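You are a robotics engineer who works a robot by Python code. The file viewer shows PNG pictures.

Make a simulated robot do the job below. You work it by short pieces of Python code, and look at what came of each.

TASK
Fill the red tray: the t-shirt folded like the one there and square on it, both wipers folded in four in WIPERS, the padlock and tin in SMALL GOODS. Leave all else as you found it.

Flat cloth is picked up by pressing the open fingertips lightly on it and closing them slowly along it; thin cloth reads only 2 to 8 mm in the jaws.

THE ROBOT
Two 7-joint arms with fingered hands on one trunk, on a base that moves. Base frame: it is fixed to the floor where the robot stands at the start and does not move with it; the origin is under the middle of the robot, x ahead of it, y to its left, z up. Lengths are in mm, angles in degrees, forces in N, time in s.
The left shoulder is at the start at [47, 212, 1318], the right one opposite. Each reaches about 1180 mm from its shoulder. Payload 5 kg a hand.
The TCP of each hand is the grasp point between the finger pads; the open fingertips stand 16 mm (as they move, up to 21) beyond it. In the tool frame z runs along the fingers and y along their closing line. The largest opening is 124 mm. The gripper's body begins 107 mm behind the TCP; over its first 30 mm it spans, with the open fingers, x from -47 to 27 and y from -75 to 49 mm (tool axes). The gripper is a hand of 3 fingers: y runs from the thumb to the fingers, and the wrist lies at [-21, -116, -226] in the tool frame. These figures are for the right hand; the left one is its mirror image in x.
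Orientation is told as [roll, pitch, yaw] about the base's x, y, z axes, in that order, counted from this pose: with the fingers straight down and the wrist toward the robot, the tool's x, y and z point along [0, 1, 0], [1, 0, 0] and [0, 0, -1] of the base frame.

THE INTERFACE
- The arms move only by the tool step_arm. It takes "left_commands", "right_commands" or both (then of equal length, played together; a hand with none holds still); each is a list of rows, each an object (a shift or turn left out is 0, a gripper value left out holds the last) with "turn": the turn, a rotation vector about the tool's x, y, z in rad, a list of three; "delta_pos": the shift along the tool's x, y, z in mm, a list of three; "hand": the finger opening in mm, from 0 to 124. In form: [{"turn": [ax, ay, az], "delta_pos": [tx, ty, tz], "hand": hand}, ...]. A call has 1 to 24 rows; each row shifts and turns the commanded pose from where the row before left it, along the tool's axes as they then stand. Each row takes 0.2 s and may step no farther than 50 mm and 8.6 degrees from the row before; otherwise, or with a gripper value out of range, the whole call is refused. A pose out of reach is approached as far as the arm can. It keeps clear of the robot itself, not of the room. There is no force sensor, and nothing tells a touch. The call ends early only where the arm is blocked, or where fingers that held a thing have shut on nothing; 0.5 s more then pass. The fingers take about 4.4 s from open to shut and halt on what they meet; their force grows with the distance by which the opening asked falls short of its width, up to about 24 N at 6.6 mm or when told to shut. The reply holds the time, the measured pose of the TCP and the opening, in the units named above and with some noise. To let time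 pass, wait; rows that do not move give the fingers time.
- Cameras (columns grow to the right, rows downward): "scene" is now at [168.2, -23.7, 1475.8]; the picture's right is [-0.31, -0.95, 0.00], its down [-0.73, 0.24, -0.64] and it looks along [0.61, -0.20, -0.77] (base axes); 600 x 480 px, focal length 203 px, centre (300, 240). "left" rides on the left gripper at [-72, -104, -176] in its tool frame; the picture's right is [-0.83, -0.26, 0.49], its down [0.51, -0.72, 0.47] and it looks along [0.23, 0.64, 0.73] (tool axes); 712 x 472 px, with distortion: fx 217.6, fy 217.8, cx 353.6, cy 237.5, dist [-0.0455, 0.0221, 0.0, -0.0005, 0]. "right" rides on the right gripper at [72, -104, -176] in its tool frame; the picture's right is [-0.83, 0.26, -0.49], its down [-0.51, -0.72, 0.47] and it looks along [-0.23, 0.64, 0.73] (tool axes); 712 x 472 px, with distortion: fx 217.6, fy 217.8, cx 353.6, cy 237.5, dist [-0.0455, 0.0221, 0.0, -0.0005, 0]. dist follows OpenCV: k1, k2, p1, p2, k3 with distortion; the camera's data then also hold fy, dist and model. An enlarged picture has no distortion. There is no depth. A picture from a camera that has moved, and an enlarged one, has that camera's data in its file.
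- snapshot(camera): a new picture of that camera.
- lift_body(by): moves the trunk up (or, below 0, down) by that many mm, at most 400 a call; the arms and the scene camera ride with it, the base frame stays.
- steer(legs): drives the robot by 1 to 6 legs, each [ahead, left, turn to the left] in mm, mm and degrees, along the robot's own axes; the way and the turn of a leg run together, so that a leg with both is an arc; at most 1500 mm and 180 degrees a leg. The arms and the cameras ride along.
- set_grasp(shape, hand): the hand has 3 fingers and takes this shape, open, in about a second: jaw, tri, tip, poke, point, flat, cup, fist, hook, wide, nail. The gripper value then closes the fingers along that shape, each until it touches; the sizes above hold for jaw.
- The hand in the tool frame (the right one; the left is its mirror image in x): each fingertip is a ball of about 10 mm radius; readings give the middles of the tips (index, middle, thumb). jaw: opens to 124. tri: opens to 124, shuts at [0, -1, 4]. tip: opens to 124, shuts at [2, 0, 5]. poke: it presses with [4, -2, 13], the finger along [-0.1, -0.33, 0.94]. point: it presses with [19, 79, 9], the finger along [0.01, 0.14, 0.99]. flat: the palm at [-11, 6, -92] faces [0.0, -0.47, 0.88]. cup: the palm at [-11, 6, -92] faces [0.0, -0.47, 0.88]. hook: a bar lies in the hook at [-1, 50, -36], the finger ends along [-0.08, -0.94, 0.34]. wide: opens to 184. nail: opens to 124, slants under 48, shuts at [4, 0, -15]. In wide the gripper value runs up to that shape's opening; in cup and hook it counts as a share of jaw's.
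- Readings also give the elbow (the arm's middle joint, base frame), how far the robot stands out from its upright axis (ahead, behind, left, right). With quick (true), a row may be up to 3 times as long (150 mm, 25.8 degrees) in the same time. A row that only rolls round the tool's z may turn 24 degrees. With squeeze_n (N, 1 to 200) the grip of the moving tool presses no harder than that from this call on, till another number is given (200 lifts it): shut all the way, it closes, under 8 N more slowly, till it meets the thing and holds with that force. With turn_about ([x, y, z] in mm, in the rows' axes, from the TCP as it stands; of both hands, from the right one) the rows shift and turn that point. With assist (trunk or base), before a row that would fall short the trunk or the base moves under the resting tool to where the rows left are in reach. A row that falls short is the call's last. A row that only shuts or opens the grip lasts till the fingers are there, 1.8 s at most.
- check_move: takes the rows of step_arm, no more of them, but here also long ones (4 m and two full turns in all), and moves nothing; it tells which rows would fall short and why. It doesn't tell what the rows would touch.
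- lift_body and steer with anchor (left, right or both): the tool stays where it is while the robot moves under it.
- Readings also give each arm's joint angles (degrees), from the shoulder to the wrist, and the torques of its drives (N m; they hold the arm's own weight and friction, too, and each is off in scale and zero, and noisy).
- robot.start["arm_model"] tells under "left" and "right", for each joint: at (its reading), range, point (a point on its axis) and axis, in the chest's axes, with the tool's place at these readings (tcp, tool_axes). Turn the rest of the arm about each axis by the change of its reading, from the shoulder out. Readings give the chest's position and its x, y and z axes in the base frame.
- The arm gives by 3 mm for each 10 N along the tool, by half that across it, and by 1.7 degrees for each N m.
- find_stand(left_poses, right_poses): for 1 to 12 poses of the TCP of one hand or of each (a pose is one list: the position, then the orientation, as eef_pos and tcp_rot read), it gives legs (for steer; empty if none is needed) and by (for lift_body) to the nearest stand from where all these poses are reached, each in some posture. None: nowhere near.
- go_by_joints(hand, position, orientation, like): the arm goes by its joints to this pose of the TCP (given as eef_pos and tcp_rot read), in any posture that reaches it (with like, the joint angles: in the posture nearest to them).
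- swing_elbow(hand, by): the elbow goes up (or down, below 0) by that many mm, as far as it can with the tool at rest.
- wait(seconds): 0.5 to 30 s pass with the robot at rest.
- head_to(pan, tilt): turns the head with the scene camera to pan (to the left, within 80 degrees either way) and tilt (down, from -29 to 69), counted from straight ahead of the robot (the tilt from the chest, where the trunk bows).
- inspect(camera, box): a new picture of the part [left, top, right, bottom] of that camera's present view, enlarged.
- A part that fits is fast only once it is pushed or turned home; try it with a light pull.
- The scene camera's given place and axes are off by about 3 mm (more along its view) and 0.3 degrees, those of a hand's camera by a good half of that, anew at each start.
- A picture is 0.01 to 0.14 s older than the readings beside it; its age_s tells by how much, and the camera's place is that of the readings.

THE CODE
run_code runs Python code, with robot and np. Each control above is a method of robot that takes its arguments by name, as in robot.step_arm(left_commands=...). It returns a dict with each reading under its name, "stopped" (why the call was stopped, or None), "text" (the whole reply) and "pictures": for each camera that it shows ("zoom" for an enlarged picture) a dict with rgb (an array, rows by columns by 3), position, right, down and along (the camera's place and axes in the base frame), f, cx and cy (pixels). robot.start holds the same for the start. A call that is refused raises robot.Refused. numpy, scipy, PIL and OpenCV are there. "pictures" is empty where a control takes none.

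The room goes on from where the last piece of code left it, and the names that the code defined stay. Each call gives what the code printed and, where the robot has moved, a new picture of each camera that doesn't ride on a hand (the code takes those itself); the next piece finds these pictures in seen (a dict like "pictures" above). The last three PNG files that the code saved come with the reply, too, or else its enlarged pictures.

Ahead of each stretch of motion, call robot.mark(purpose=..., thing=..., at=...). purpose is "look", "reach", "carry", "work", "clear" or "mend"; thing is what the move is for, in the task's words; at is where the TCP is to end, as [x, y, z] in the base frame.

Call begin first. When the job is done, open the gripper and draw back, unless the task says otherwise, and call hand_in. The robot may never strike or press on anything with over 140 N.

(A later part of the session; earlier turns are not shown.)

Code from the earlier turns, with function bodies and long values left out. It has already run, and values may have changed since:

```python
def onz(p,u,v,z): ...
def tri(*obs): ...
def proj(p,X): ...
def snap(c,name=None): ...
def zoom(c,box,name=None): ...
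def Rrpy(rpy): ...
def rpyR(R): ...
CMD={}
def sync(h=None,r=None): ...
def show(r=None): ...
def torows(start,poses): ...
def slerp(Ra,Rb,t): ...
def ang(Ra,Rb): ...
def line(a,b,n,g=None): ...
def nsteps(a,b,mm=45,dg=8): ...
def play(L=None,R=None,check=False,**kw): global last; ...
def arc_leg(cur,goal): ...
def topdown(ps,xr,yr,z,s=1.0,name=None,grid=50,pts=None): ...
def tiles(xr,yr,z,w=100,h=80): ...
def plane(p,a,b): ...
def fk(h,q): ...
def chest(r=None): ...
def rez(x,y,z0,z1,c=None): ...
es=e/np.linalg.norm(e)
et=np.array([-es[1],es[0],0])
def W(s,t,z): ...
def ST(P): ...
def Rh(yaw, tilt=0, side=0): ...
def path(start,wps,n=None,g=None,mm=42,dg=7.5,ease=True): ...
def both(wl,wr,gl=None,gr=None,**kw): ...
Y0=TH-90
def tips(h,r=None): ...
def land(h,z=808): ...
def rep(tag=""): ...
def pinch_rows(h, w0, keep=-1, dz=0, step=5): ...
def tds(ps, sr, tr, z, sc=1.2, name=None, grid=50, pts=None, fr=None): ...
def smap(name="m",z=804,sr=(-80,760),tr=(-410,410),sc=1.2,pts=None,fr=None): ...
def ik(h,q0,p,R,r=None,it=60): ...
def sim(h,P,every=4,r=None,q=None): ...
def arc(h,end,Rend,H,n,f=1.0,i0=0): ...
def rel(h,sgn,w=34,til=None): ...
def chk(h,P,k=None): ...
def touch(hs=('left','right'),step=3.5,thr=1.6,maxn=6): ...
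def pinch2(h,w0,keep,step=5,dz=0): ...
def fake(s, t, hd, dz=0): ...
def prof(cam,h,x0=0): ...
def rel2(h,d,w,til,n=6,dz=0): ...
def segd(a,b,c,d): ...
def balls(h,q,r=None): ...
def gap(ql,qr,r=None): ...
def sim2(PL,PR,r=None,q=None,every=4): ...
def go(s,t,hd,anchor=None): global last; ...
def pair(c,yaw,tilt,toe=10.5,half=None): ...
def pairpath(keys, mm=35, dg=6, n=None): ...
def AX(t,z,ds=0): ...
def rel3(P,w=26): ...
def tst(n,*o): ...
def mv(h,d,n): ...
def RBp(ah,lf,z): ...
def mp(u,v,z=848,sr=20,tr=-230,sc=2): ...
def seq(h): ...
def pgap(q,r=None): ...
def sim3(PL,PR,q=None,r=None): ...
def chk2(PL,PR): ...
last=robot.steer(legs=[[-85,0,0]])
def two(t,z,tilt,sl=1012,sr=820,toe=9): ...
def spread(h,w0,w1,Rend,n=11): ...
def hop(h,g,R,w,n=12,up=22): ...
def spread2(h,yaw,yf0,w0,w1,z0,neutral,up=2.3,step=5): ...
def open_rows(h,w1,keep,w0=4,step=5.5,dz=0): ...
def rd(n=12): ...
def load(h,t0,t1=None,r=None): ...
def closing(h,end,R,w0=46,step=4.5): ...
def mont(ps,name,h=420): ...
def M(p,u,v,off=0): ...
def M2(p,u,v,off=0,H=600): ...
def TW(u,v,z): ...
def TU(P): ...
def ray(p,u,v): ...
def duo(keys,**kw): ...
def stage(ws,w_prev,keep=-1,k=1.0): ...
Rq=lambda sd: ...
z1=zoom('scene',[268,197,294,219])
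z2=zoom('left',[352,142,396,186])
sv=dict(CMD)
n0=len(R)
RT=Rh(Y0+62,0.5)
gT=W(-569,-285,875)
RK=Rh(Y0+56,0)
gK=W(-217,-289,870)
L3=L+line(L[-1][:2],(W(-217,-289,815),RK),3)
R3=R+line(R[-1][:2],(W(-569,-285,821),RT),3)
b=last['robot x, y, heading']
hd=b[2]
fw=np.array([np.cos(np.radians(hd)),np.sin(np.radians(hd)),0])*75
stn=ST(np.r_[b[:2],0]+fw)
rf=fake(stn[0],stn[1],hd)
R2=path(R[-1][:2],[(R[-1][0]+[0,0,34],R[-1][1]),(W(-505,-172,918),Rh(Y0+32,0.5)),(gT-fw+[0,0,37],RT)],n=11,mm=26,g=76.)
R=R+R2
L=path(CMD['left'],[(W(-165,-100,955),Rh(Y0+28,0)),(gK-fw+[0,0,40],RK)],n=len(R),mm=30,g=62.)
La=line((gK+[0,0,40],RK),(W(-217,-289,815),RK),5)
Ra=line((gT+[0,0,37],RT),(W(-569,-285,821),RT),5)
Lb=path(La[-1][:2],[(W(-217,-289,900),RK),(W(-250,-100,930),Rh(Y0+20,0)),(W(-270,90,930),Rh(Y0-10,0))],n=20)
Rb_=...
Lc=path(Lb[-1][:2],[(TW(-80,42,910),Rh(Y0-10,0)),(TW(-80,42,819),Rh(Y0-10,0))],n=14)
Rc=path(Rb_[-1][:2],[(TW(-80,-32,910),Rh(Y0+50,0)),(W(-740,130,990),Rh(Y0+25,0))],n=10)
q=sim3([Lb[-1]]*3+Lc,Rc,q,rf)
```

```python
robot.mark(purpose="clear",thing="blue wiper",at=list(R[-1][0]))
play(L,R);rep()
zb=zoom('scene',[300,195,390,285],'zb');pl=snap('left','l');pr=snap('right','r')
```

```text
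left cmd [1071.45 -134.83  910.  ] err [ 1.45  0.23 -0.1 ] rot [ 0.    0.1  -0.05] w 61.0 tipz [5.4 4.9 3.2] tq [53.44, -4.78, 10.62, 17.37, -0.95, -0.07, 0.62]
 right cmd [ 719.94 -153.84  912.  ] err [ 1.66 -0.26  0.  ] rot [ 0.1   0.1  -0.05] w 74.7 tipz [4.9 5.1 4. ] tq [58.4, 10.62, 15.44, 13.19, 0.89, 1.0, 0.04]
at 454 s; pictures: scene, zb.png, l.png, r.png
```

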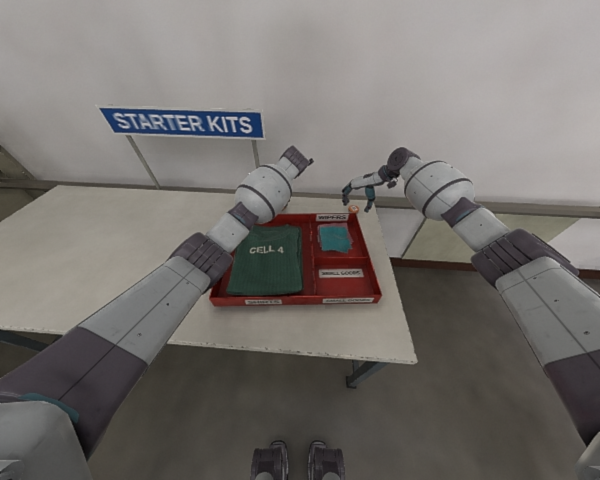

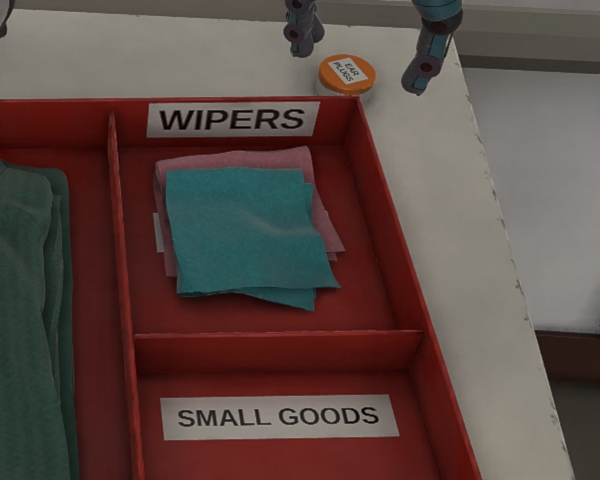

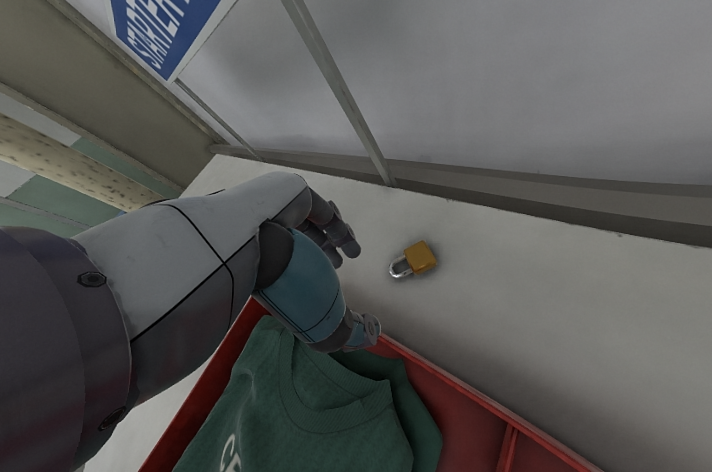

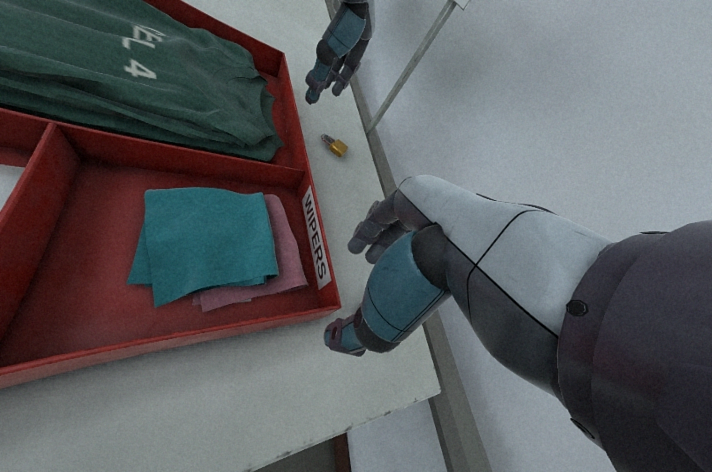

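```python
zk0=zoom('left',[380,228,450,290]);zt0=zoom('scene',[342,198,366,220])
robot.mark(purpose="reach",thing="padlock and tin",at=list(gK))
last=robot.steer(legs=[[75,0,0]]);sync();show();print(ST(last['robot x, y, heading']),last['stopped'])
for h in ('left','right'): print(h,ST(CMD[h][0]),CMD[h][0][2])
pl=snap('left');pr=snap('right','r')
u,v=proj(pl,W(-213,-283,812)[None])[0];zk=zoom('left',[u-40,v-32,u+40,v+32])
ps=snap('scene');u,v=proj(ps,W(-568,-281,820)[None])[0];zt=zoom('scene',[u-22,v-22,u+22,v+14])
mont([zk0,zk],'m1',560);mont([zt0,zt],'m2',560)
```

```text
t 455.8 stopped: None base [849.2, 696.7, -81.9] chest [856.6, 672.8, 1324.0]
  left [1083.9, -209.5, 911.6] [-0.1, 0.1, -30.3] w 61.0 elb [1153.1, 276.0, 1076.8] q [75.7, 5.8, -43.2, 58.0, 1.9, -95.2, 78.2]
  right [732.3, -228.8, 913.8] [0.0, -0.4, -24.3] w 74.7 elb [467.9, 215.9, 1137.9] q [80.4, 33.3, -53.7, 56.9, 86.4, -65.3, -47.5]
[-390.52  630.03] None
left [-215.54 -289.57] 911.6
right [-567.65 -285.86] 913.8
at 456 s; pictures: scene, r.png, m1.png, m2.png
```

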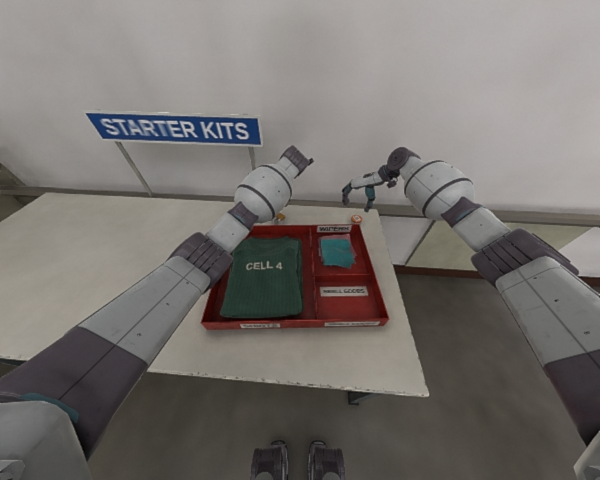

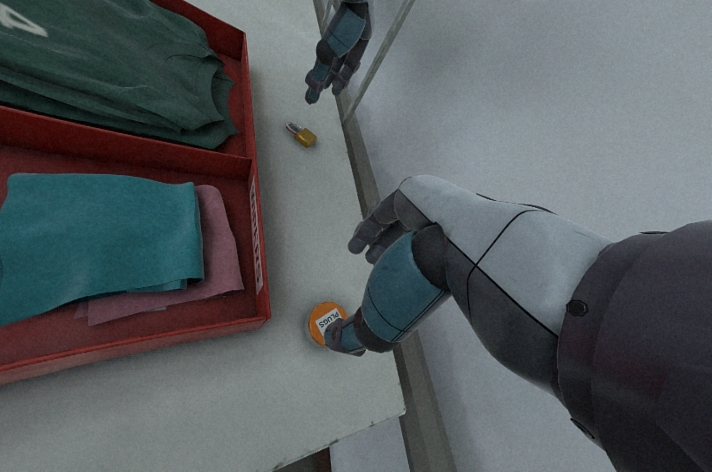

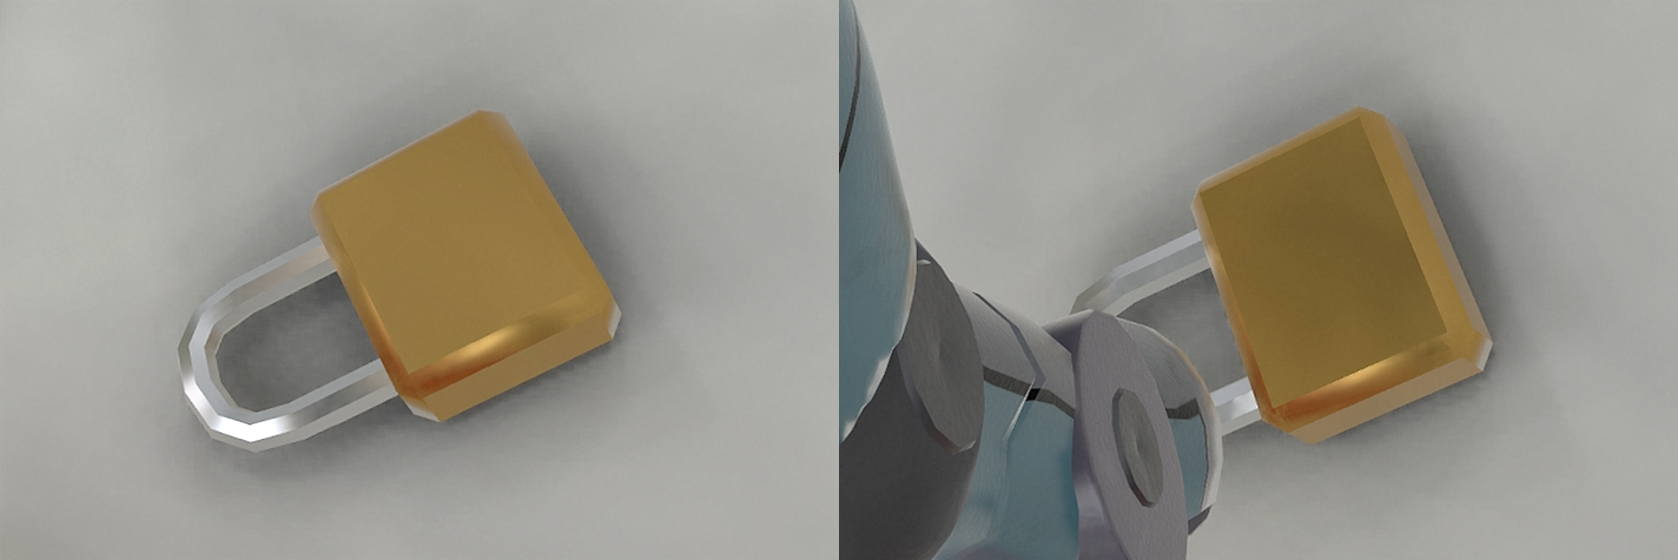

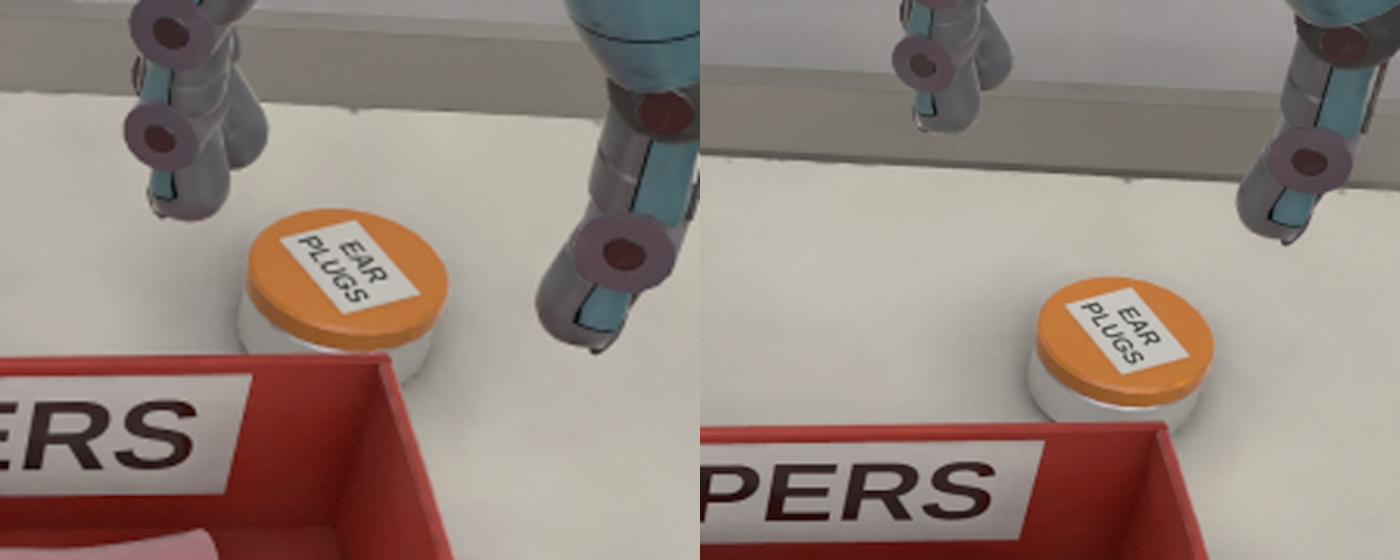

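```python
C=[(1360,117),(1447,334),(1272,408),(1201,194)]
for z in (814,817):
    Q=np.array([ST(onz(*M2(zk,u,v,839,560),z)) for u,v in C]);print(z,Q.round(1).tolist(),"centre",Q.mean(0),"sides",np.linalg.norm(Q[0]-Q[1]),np.linalg.norm(Q[1]-Q[2]),"yaw",np.degrees(np.arctan2(*(((Q[0]-Q[1])+(Q[3]-Q[2]))*[1,-1]))))
tst("bottom corner",M2(zk0,441,420,0,560),M2(zk,1313,443,839,560))
tst("bottom corner2",M2(zk0,611,343,0,560),M2(zk,1482,371,839,560))
u,v=proj(pr,W(-568,-283,827)[None])[0];zq=zoom('right',[u-40,v-35,u+40,v+35],'zq')
tds([zq],(-620,-520),(-335,-235),829,6,"m2",grid=10,pts=land('right',829))
print("scene tin",ST(onz(*M2(zt,1127,331,700,560),827)))
print([ (np.round(ST(p)),round(p[2])) for p in tips('right')])
tst("thumb",M2(zt,1272,203,700,560),(pr,340,336))
```

```text
814 [[-214.2, -312.6], [-242.2, -292.1], [-225.3, -269.2], [-197.7, -289.4]] centre [-219.82 -290.82] sides 34.6921268061826 28.408106009155382 yaw 53.83792099796288
817 [[-215.6, -312.3], [-243.3, -292.1], [-226.6, -269.5], [-199.3, -289.4]] centre [-221.17 -290.82] sides 34.31200854314918 28.096841151494747 yaw 53.83792099796287
bottom corner [-233.22 -268.64] z 812.4 [0.7, 0.7]
bottom corner2 [-247.95 -290.48] z 809.0 [0.7, 0.7]
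scene tin [-585.95 -285.4 ]
[(array([-522., -300.]), 909), (array([-534., -322.]), 909), (array([-610., -263.]), 909)]
thumb [-612.45 -275.49] z 888.8 [1.7, 1.7]
at 456 s; pictures: zq.png, m2.png
```

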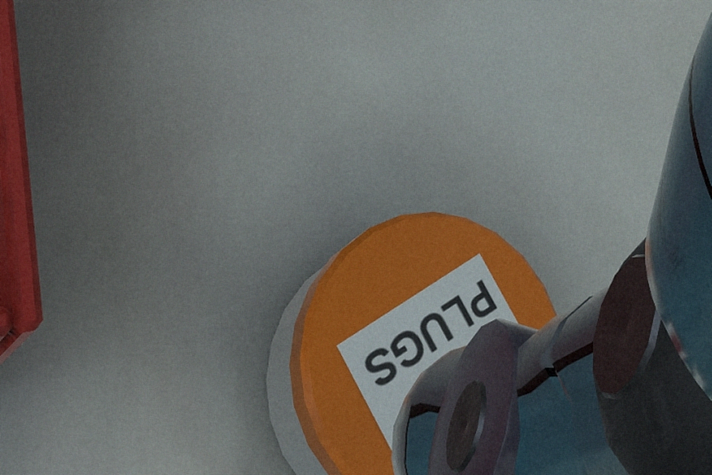

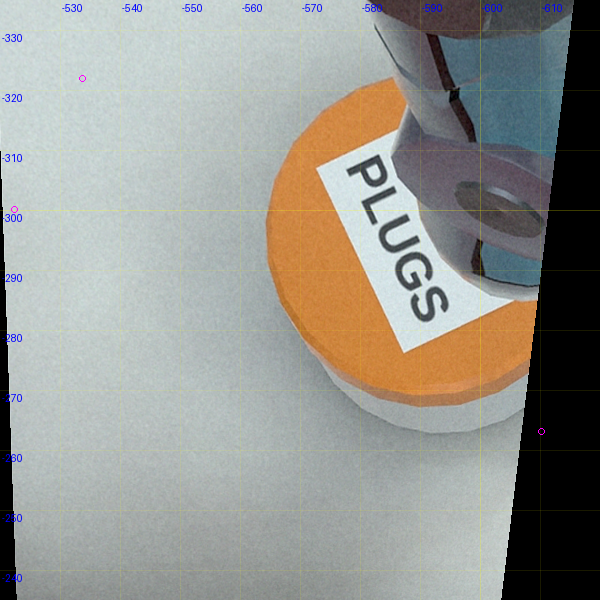

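```python
RK=Rh(Y0+54,0);gK=W(-222.8,-293.3,816.5);gT=W(-590,-294.5,823)
robot.mark(purpose="reach",thing="padlock and tin",at=list(gK))
L,R=both([(gK+[0,0,45],RK),(gK+[0,0,12],RK),(gK,RK)],[(gT+[0,0,48],RT),(gT+[0,0,12],RT),(gT,RT)],58.,None,mm=16)
if chk2(L,R): play(L,R);rep()
zl=zoom('left',[280,190,450,380]);zr=zoom('right',[260,190,430,390]);mont([zl,zr],'m1',560)
zs=zoom('scene',[335,195,385,235],'zs')
```

```text
left cmd [1076.9  -213.69  816.5 ] err [-0.2  -1.21 -1.1 ] rot [ 0.    0.   -0.05] w 58.1 tipz [4.9 4.8 2.3] tq [52.27, -5.94, 9.14, 18.25, -1.02, -0.15, 0.59]
 right cmd [ 710.56 -238.89  823.  ] err [ 0.44 -1.61 -1.4 ] rot [ 0.    0.1  -0.05] w 74.7 tipz [4.9 5.1 4. ] tq [58.65, 11.59, 12.72, 13.65, 0.99, 0.74, 0.14]
at 458 s; pictures: scene, m1.png, zs.png
```

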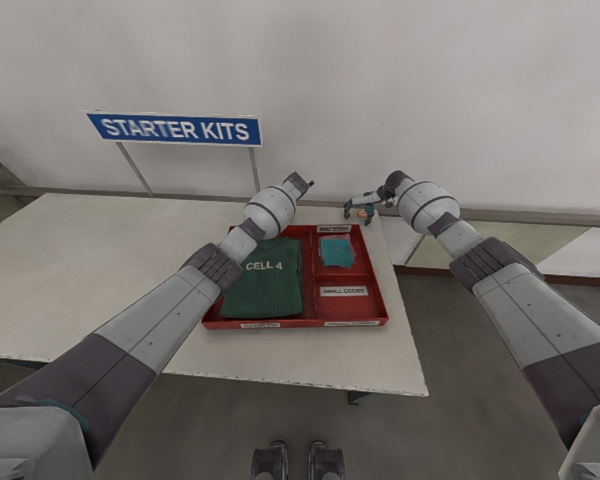

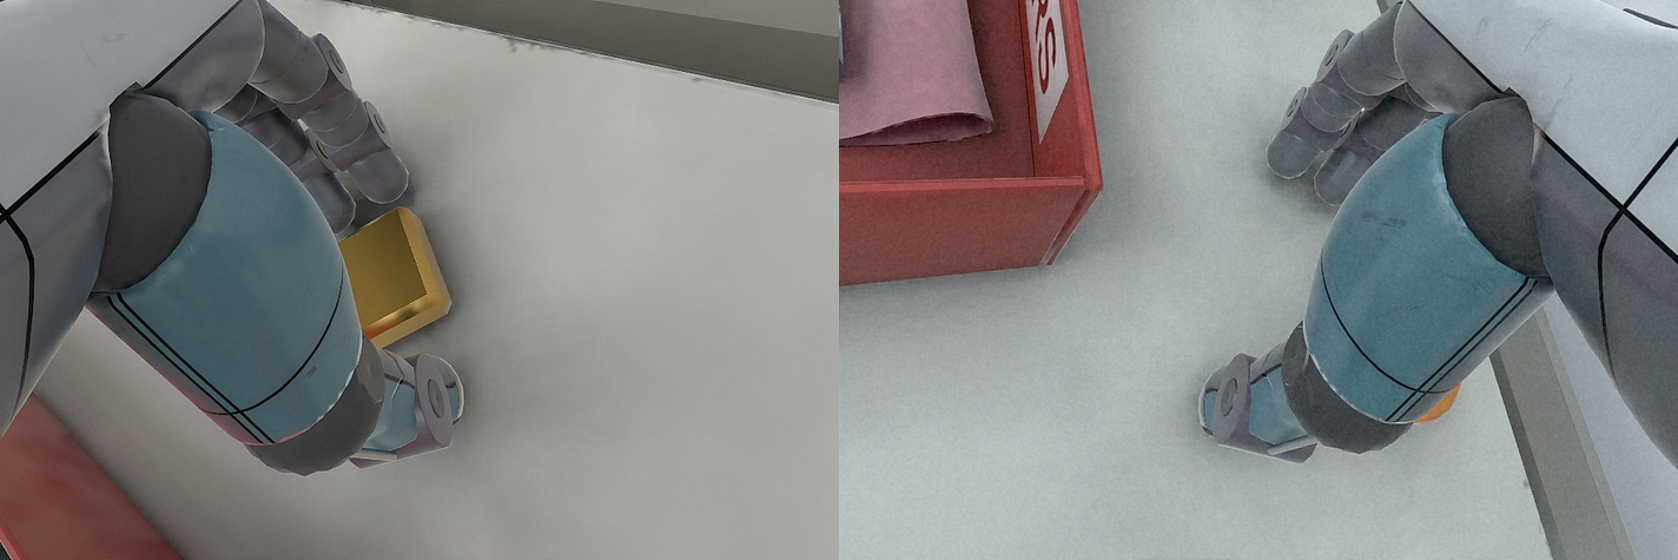

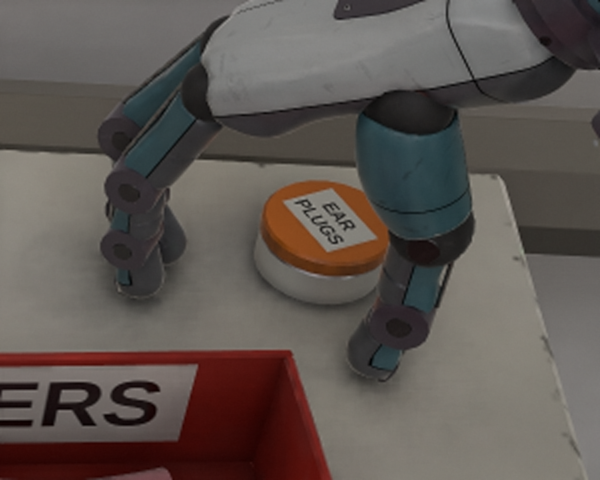

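```python
print("before: tin",ST(onz(*M2(zt,1127,331,700,560),827)),"corner",ST(onz(*M2(zt,1163,424,700,560),855)))
print("now:    tin",ST(onz(zs,326,220,827)),"corner",ST(onz(zs,290,352,855)), "table corner",ST(onz(zs,500,175,800)))
print("earlier stand: tin",ST(onz(*M2(zt0,350,267,0,560),827)),"corner",ST(onz(*M2(zt0,386,355,0,560),855)))
print("thumb",ST(onz(zs,373,352,812)),"index",ST(onz(zs,140,275,812)))
print([ (np.round(ST(p)),round(p[2])) for p in tips('right')])
print(zt['position'],zs['position'],zt0['position'])
print(zt['along'],zs['along'])
zs2=zoom('scene',[335,195,385,235],'zs2')
T=smap("m3",827,(-700,-480),(-400,-180),3.5)
```

```text
before: tin [-585.95 -285.4 ] corner [-582.82 -214.07]
now:    tin [-614.8  -323.37] corner [-581.94 -213.32] table corner [-703.53 -391.94]
earlier stand: tin [-584.61 -282.46] corner [-581.43 -213.07]
thumb [-629.06 -262.35] index [-540.59 -300.66]
[(array([-544., -310.]), 817), (array([-556., -332.]), 817), (array([-632., -273.]), 817)]
[ 877.8  528.6 1477.9] [ 877.9  526.3 1477.5] [ 866.9  602.4 1477.5]
[ 0.1  -0.66 -0.74] [ 0.1  -0.66 -0.74]
at 458 s; pictures: zs2.png, m3.png
```

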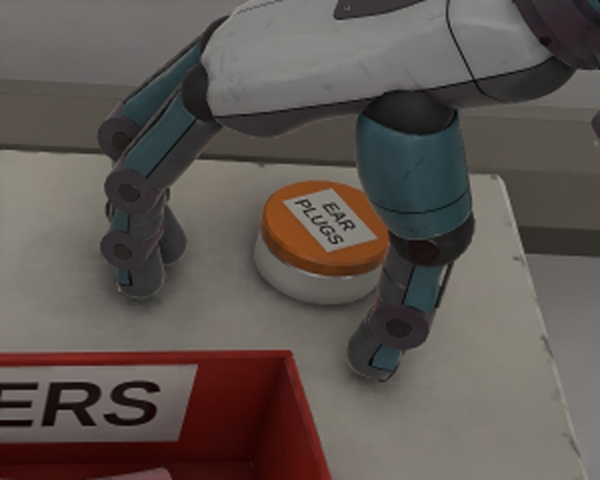

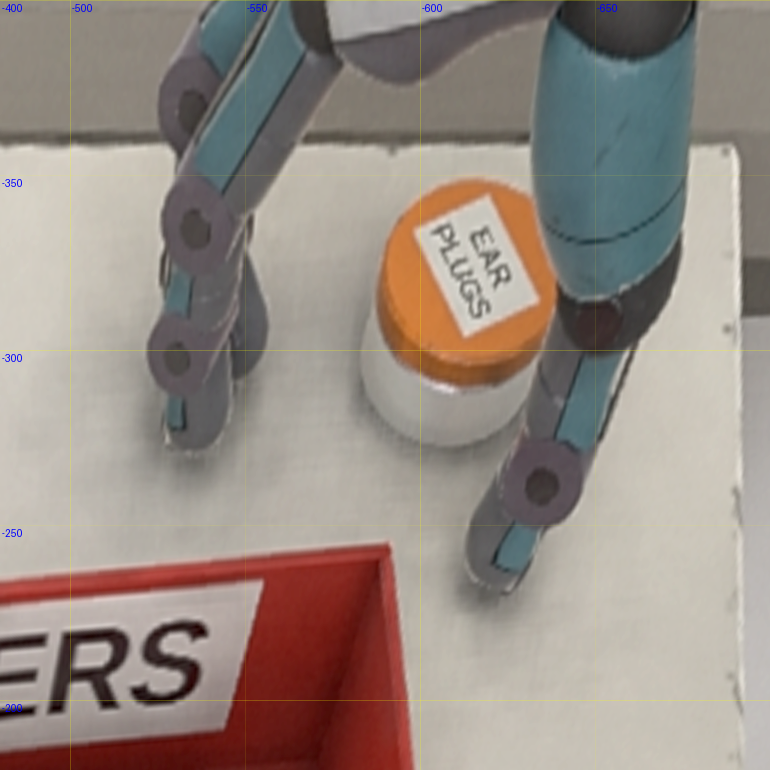

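```python
ps=snap('scene');zw=zoom('scene',[370,180,490,290],'zw')
pr=snap('right','r')
print("padlock now",np.mean([ST(onz(*M2(zl,u,v,0,560),816)) for u,v in [(402,217),(427,291)]],0),"before",(np.array([-215.1,-312.4])+[-242.9,-292.1])/2)
for u,v in [(430,268),(470,274)]: print("floor/wall",ST(onz(ps,u,v,0)))
```

```text
padlock now [-231.07 -304.66] before [-229.   -302.25]
floor/wall [-1421.77  -628.82]
floor/wall [-1740.07  -593.29]
at 458 s; pictures: zw.png, r.png
```

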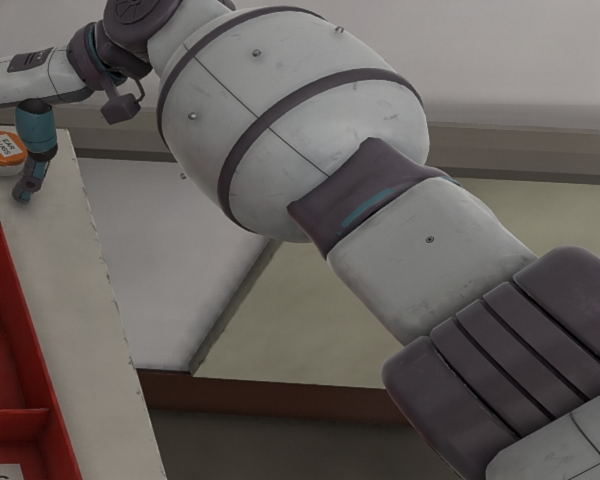

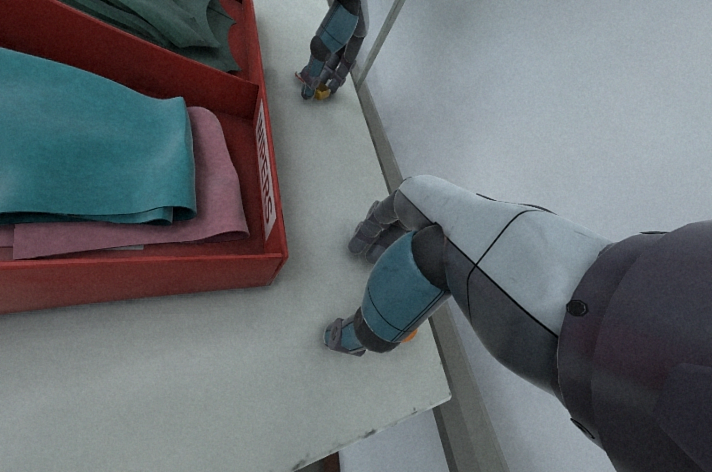

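```python
ah=np.array([np.sin(np.radians(62)),-np.cos(np.radians(62))]);lh=np.array([np.cos(np.radians(62)),np.sin(np.radians(62))])
tin=np.array([-614.8,-323.4])+[-4.0,-10.0]
c=tin+2*lh
w1=c+38*lh;w2=c+18*lh
robot.mark(purpose="mend",thing="tin",at=list(W(c[0],c[1],823)))
R=path(CMD['right'],[(W(w1[0],w1[1],826),RT),(W(w2[0],w2[1],826),RT),(W(c[0],c[1],823.5),RT)],mm=11,g=78.)
chk('right',R)
play(None,R);rep()
zs=zoom('scene',[335,195,385,235],'zs');zr=zoom('right',[260,190,460,400],'zr')
print("tin",ST(onz(zs,326,220,827)))
```

```text
every row is in reach
 left cmd [1076.9  -213.69  816.5 ] err [ 0.6  -1.11 -1.4 ] rot [ 0.    0.   -0.05] w 58.1 tipz [4.9 4.8 2.3] tq [52.74, -6.68, 9.35, 18.71, -0.77, -0.18, 0.58]
 right cmd [ 685.19 -277.76  823.5 ] err [ 0.61 -0.24 -1.  ] rot [ 0.3  -0.1  -0.05] w 78.1 tipz [5.4 4.7 4.8] tq [61.83, 9.85, 7.65, 14.17, 1.12, 0.29, 0.1]
tin [-614.42 -323.3 ]
at 459 s; pictures: scene, zs.png, zr.png
```

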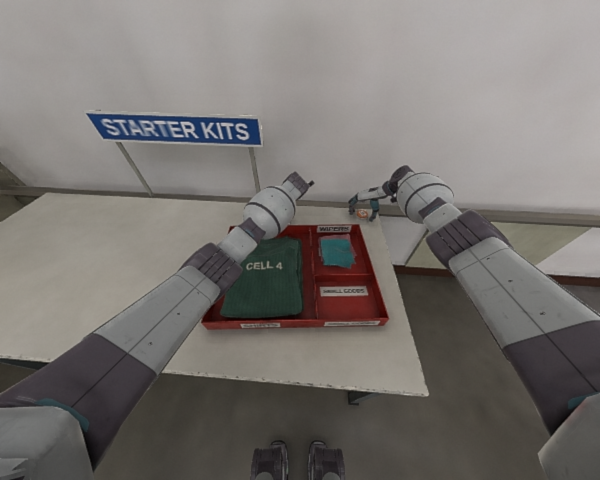

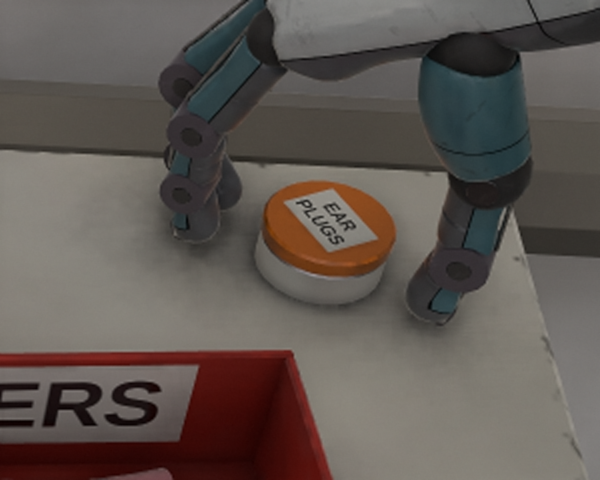

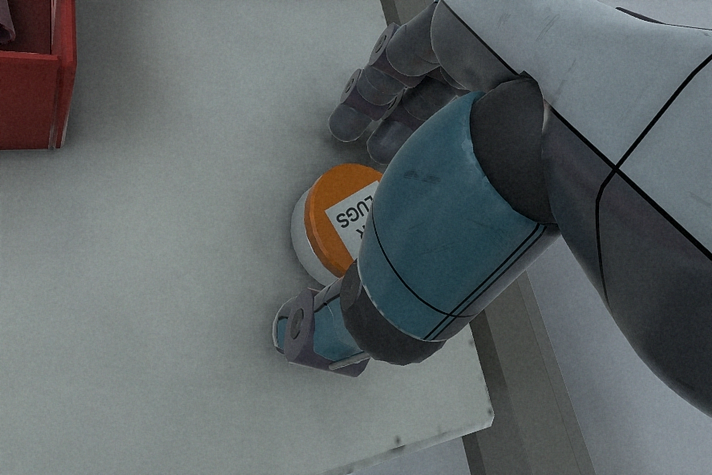

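```python
robot.mark(purpose="reach",thing="padlock and tin",at=list(CMD['right'][0]))
gK=W(-223.8,-294.3,815.5)
play([(gK,RK,None),(gK,RK,0.)],[(CMD['right'][0],RT,None),(CMD['right'][0],RT,0.)],squeeze_n=12);rep()
print(last['left_fingertips'],last['right_fingertips'])
wl_,wr_=last['left_grip_width'],last['right_grip_width']
if 30<wl_<44 and 45<wr_<60:
    robot.mark(purpose="carry",thing="padlock and tin",at=list(TW(-80,-32,826)))
    play(path(CMD['left'],[(gK+[0,0,35],RK)],n=4,mm=15),path(CMD['right'],[(CMD['right'][0]+[0,0,35],RT)],n=4,mm=15));rep()
zl=zoom('left',[280,190,450,380]);zr=zoom('right',[260,190,430,390]);mont([zl,zr],'m1',560)
zs=zoom('scene',[335,190,385,230],'zs');zk=zoom('right',[270,10,400,130],'zk')
```

```text
left cmd [1075.96 -214.76  815.5 ] err [ 0.04 -0.94 -1.2 ] rot [ 0.    0.   -0.05] w 34.0 tipz [5.4 5.1 3.8] tq [53.3, -6.99, 9.61, 17.96, -0.89, -0.22, 0.56]
 right cmd [ 685.19 -277.76  823.5 ] err [ 0.21 -1.64 -1.  ] rot [ 0.1  -0.   -0.05] w 42.2 tipz [4.6 4.9 4.3] tq [62.42, 7.57, 7.44, 14.15, 1.13, 0.22, 0.03]
[[-9.3, 25.1, 5.4], [16.5, 24.2, 5.1], [-1.3, -29.7, 3.8]] [[9.1, 26.6, 4.6], [-16.1, 32.1, 4.9], [0.7, -34.0, 4.3]]
at 462 s; pictures: scene, m1.png, zs.png, zk.png
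```

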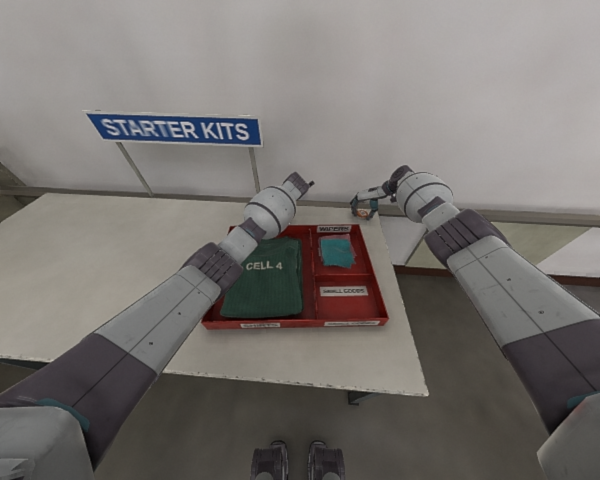

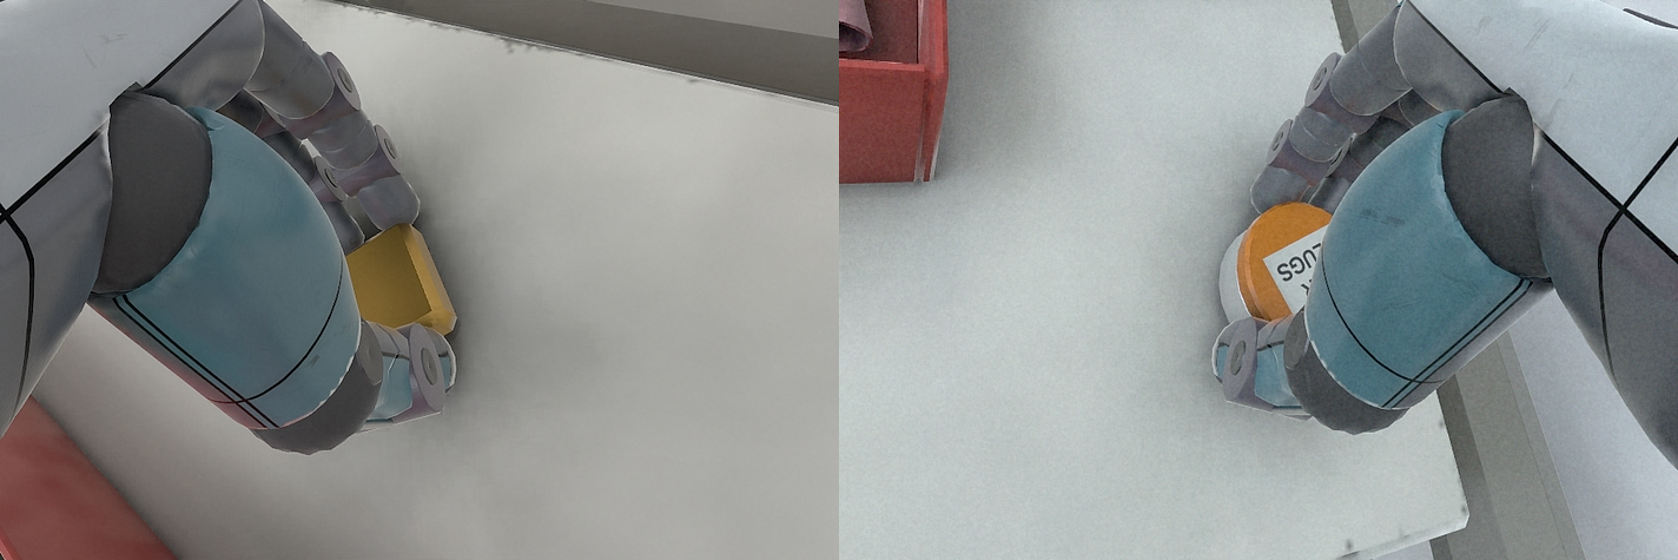

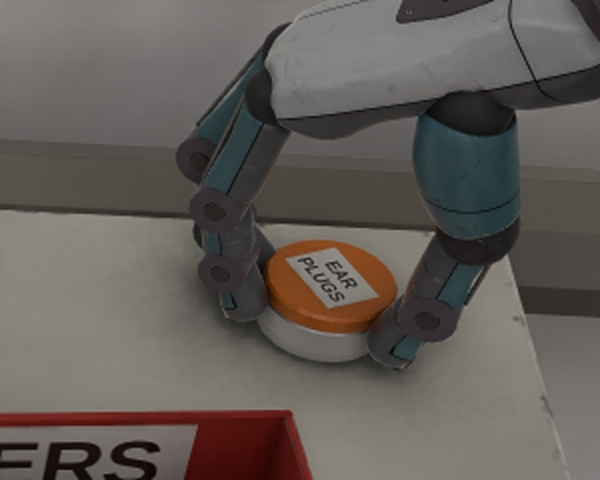

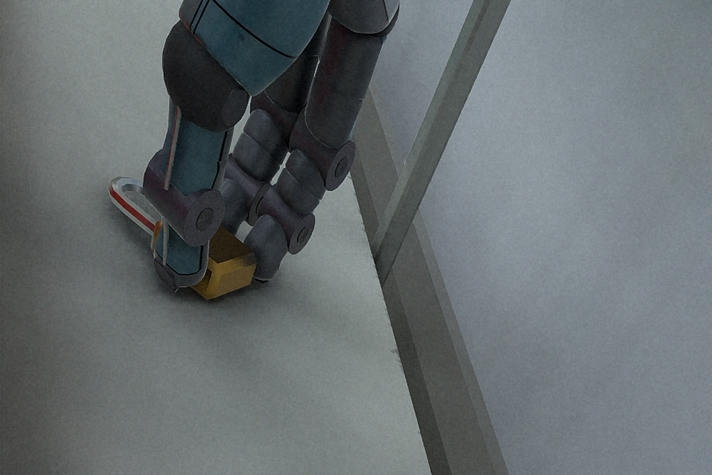

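```python
robot.mark(purpose="carry",thing="tin",at=list(TW(-86,-30,825)))
pL,pR=CMD['left'][0],CMD['right'][0]
play(path(CMD['left'],[(pL+[0,0,40],RK)],n=4,mm=15),path(CMD['right'],[(pR+[0,0,40]+et*4,RT)],n=4,mm=15));rep()
zk=zoom('right',[270,10,400,130]);zs=zoom('scene',[335,185,385,225]);mont([zk,zs],'m1',480)
print(last['left_fingertips'],last['right_fingertips'])
```

```text
left cmd [1075.96 -214.76  855.5 ] err [-0.16 -1.64 -1.8 ] rot [ 0.    0.   -0.05] w 33.7 tipz [5.4 5.1 3.8] tq [54.74, -5.7, 10.34, 19.17, -1.11, -0.06, 0.57]
 right cmd [ 684.92 -273.77  863.5 ] err [ 0.18 -0.53 -1.  ] rot [ 0.1   0.1  -0.05] w 40.3 tipz [3.7 4.7 2.8] tq [61.95, 8.51, 10.94, 13.29, 1.22, 0.34, 0.03]
[[-9.3, 25.1, 5.4], [16.5, 24.2, 5.1], [-1.3, -29.7, 3.8]] [[8.1, 22.5, 3.7], [-15.8, 30.8, 4.7], [1.2, -32.6, 2.8]]
at 463 s; pictures: scene, m1.png
```

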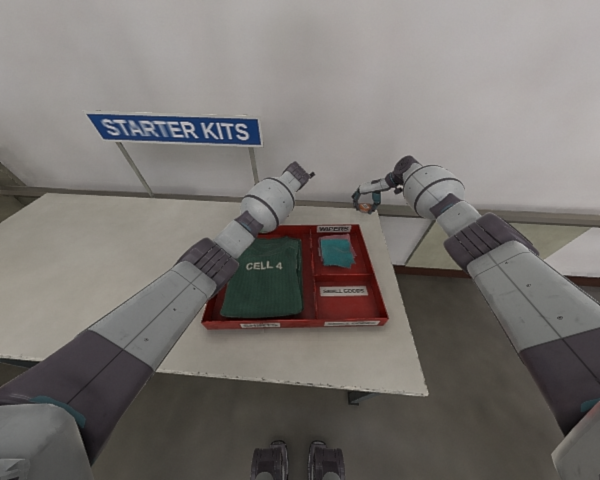

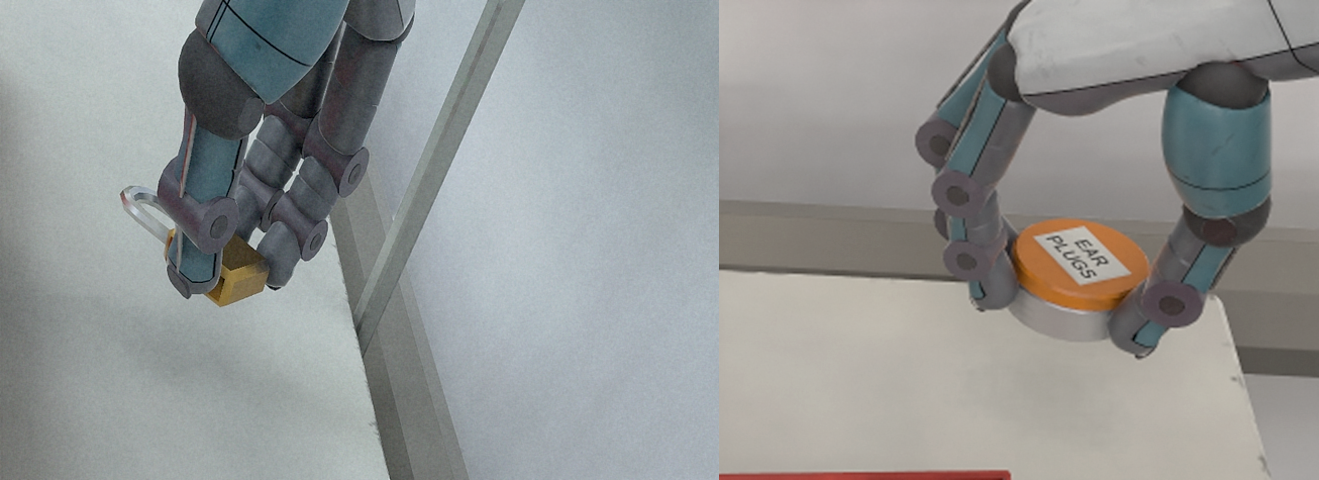

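```python
pR=CMD['right'][0];g=pR+es*10+et*14;g[2]=823.5
robot.mark(purpose="mend",thing="tin",at=list(g))
R=path(CMD['right'],[(g+[0,0,10],RT),(g,RT)],n=3,mm=22)+[(g,RT,66.)]
play(None,R);rep();print(last['right_fingertips'])
zs=zoom('scene',[335,195,385,235],'zs');zr=zoom('right',[270,220,430,380],'zr')
tds([zr],(-670,-560),(-375,-265),831,6,"m2",grid=10,pts=land('right',831))
```

```text
Traceback (most recent call last):
  File "code199", line 3, in <module>
    R=path(CMD['right'],[(g+[0,0,10],RT),(g,RT)],n=3,mm=22)+[(g,RT,66.)]
      ~~~~^^^^^^^^^^^^^^^^^^^^^^^^^^^^^^^^^^^^^^^^^^^^^^^^^
  File "code15", line 25, in path
    assert n>=need,(n,need)
           ^^^^^^^
AssertionError: (3, 4)
at 463 s; pictures: none, as the robot has not moved
```

```python
R=path(CMD['right'],[(g+[0,0,10],RT),(g,RT)],n=4,mm=22)+[(g,RT,None),(g,RT,66.)]
play(None,R);rep();print(last['right_fingertips'])
zs=zoom('scene',[335,195,385,235],'zs');zr=zoom('right',[270,220,430,380],'zr')
tds([zr],(-670,-560),(-375,-265),831,6,"m2",grid=10,pts=land('right',831))
```

```text
left cmd [1075.96 -214.76  855.5 ] err [-0.06 -1.24 -1.4 ] rot [ 0.    0.   -0.05] w 33.3 tipz [4.9 5.1 4.4] tq [54.91, -6.54, 10.07, 18.66, -1.07, -0.03, 0.6]
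 right cmd [ 693.99 -259.15  823.5 ] err [ 0.21 -1.15 -1.  ] rot [ 0.1  -0.   -0.05] w 63.6 tipz [4.9 5.  3.3] tq [59.62, 10.68, 11.63, 13.75, 1.14, 0.45, 0.02]
[[7.6, 41.7, 4.9], [-16.2, 41.8, 5.0], [-0.3, -43.9, 3.3]]
at 466 s; pictures: scene, zs.png, zr.png, m2.png
```

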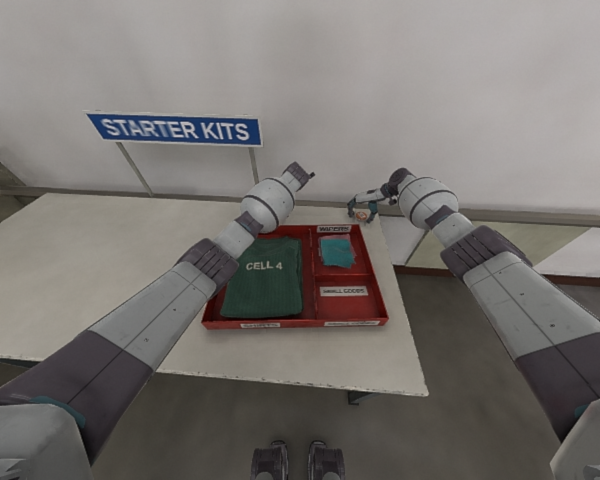

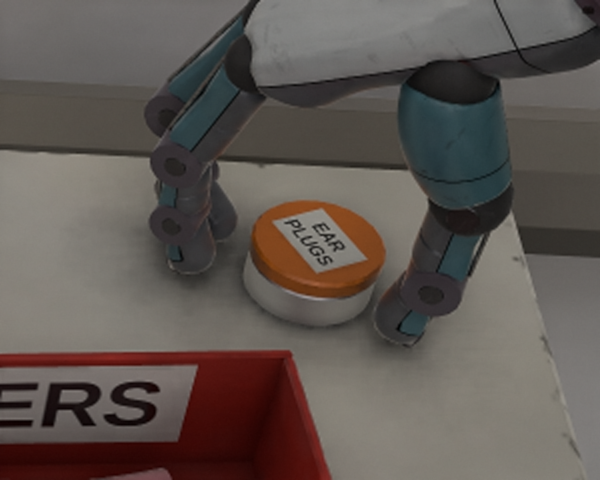

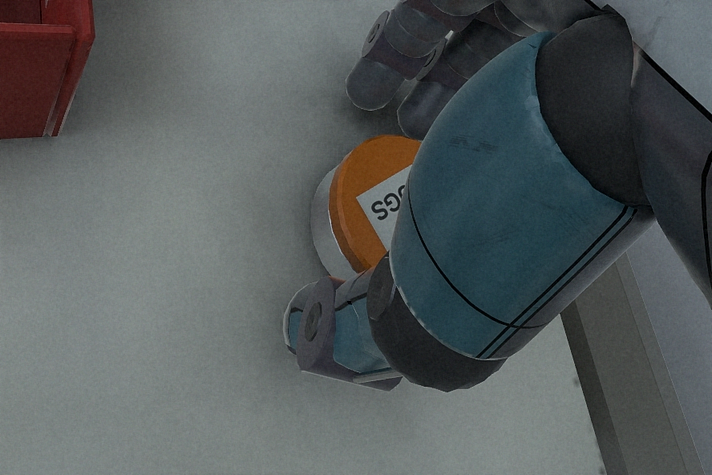

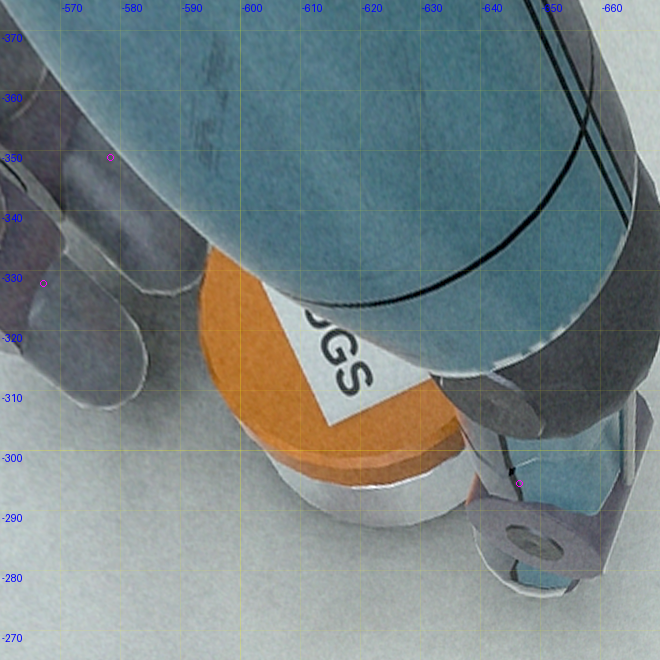

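```python
g=W(-618,-323.6,824)
play(None,line(CMD['right'],(g,RT),2)+[(g,RT,None),(g,RT,0.)],squeeze_n=8);rep();print(last['right_fingertips'])
def circ(T):
    T=np.array(T)[:,:2];A=2*(T[1:]-T[0]);c=np.linalg.solve(A,(T[1:]**2).sum(1)-(T[0]**2).sum());return c,np.linalg.norm(T[0]-c)
print(circ(last['right_fingertips']))
zs=zoom('scene',[335,195,385,235],'zs');zr=zoom('right',[270,220,430,380],'zr')
```

```text
left cmd [1075.96 -214.76  855.5 ] err [-0.06 -1.24 -1.4 ] rot [ 0.    0.   -0.05] w 33.3 tipz [4.9 5.1 4.4] tq [54.34, -6.22, 10.4, 18.44, -1.08, -0.12, 0.59]
 right cmd [ 684.52 -269.75  824.  ] err [ 0.28 -1.55 -1.5 ] rot [ 0.1  -0.   -0.05] w 45.5 tipz [4.9 5.3 4.3] tq [61.32, 8.29, 8.94, 12.97, 1.12, 0.15, 0.07]
[[9.4, 32.3, 4.9], [-14.5, 31.3, 5.3], [-0.2, -34.8, 4.3]]
(array([-1.2 , -0.42]), np.float64(34.39467121248365))
at 468 s; pictures: scene, zs.png, zr.png
```

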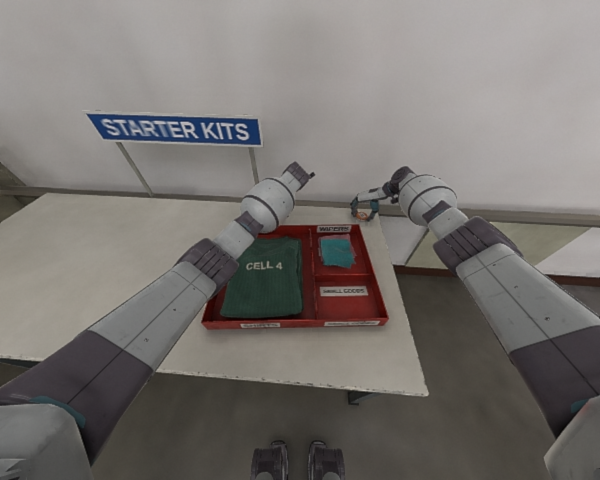

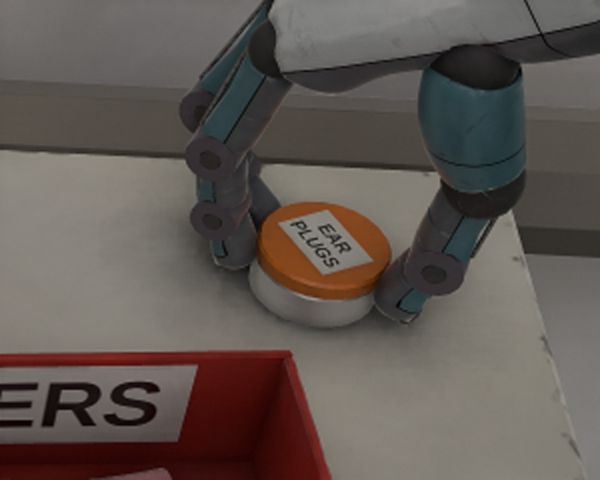

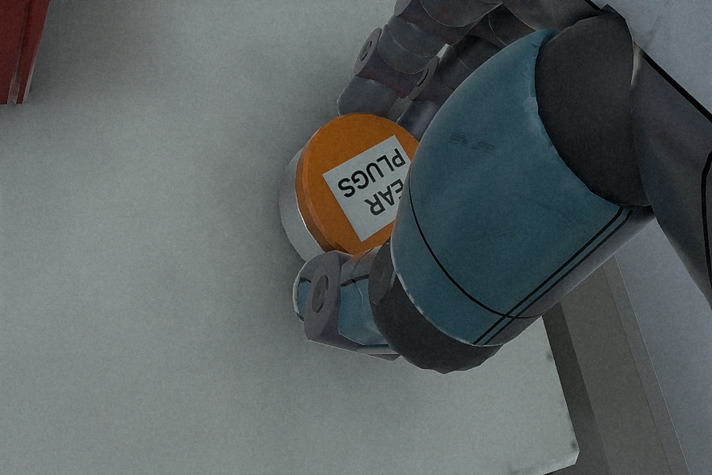

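```python
robot.mark(purpose="carry",thing="tin",at=list(TW(-82,-34,826)))
pL,pR=CMD['left'][0],CMD['right'][0]
RT2=Rh(Y0+50,0.5)
Rfull=path(CMD['right'],[(pR+[0,0,35]+es*6+et*8,RT),(W(-570,-262,903),Rh(Y0+60,0.5)),(TW(60,-25,912),Rh(Y0+54,0.5)),(TW(-70,-33,895),RT2),(TW(-82,-34,862),RT2),(TW(-82,-34,836),RT2)],mm=30)
Lfull=path(CMD['left'],[(W(-228,-270,900),Rh(Y0+50,0)),(W(-250,-100,925),Rh(Y0+22,0)),(W(-275,75,925),Rh(Y0-10,0))],n=len(Rfull),mm=30)
print(len(Rfull));sim3(Lfull,Rfull);ok=chk2(Lfull,Rfull)
if ok:
    play(Lfull[:5],Rfull[:5]);c,r=circ(last['right_fingertips']);print(c,r,last['right_grip_width'],last['left_grip_width'])
    if not last['stopped'] and abs(c[0]+2)<6 and last['right_grip_width']>43 and last['left_grip_width']>31:
        play(Lfull[5:],Rfull[5:]);rep();print(circ(last['right_fingertips']))
zs=zoom('scene',[300,255,400,335],'zs');pr=snap('right','r');zl=zoom('left',[280,190,450,380],'zl')
```

```text
20
rows 20 arm gap (133, 6, 8) pillar 1188 ik err 0 end q [ 49.  38. -47. 130.  25. -89.  46.] [ 46.  68. -57. 128.  48. -46.  15.]
[-3.51 -0.41] 35.165402041315446 46.6 32.6
 left cmd [1000.74  150.41  925.  ] err [-0.34 -1.51 -1.  ] rot [ 0.    0.3  -0.05] w 32.2 tipz [4.9 6.4 4.6] tq [30.1, 0.99, 15.09, 14.6, -0.72, 0.52, 0.57]
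 right cmd [726.87 179.57 836.  ] err [-0.17 -1.87 -0.4 ] rot [-0.    0.    0.15] w 45.9 tipz [4.9 4.5 4.9] tq [25.04, 29.14, 16.61, 13.36, 0.0, 1.51, 0.07]
(array([-2.04, -0.78]), np.float64(35.008137197438614))
at 474 s; pictures: scene, zs.png, r.png, zl.png
```

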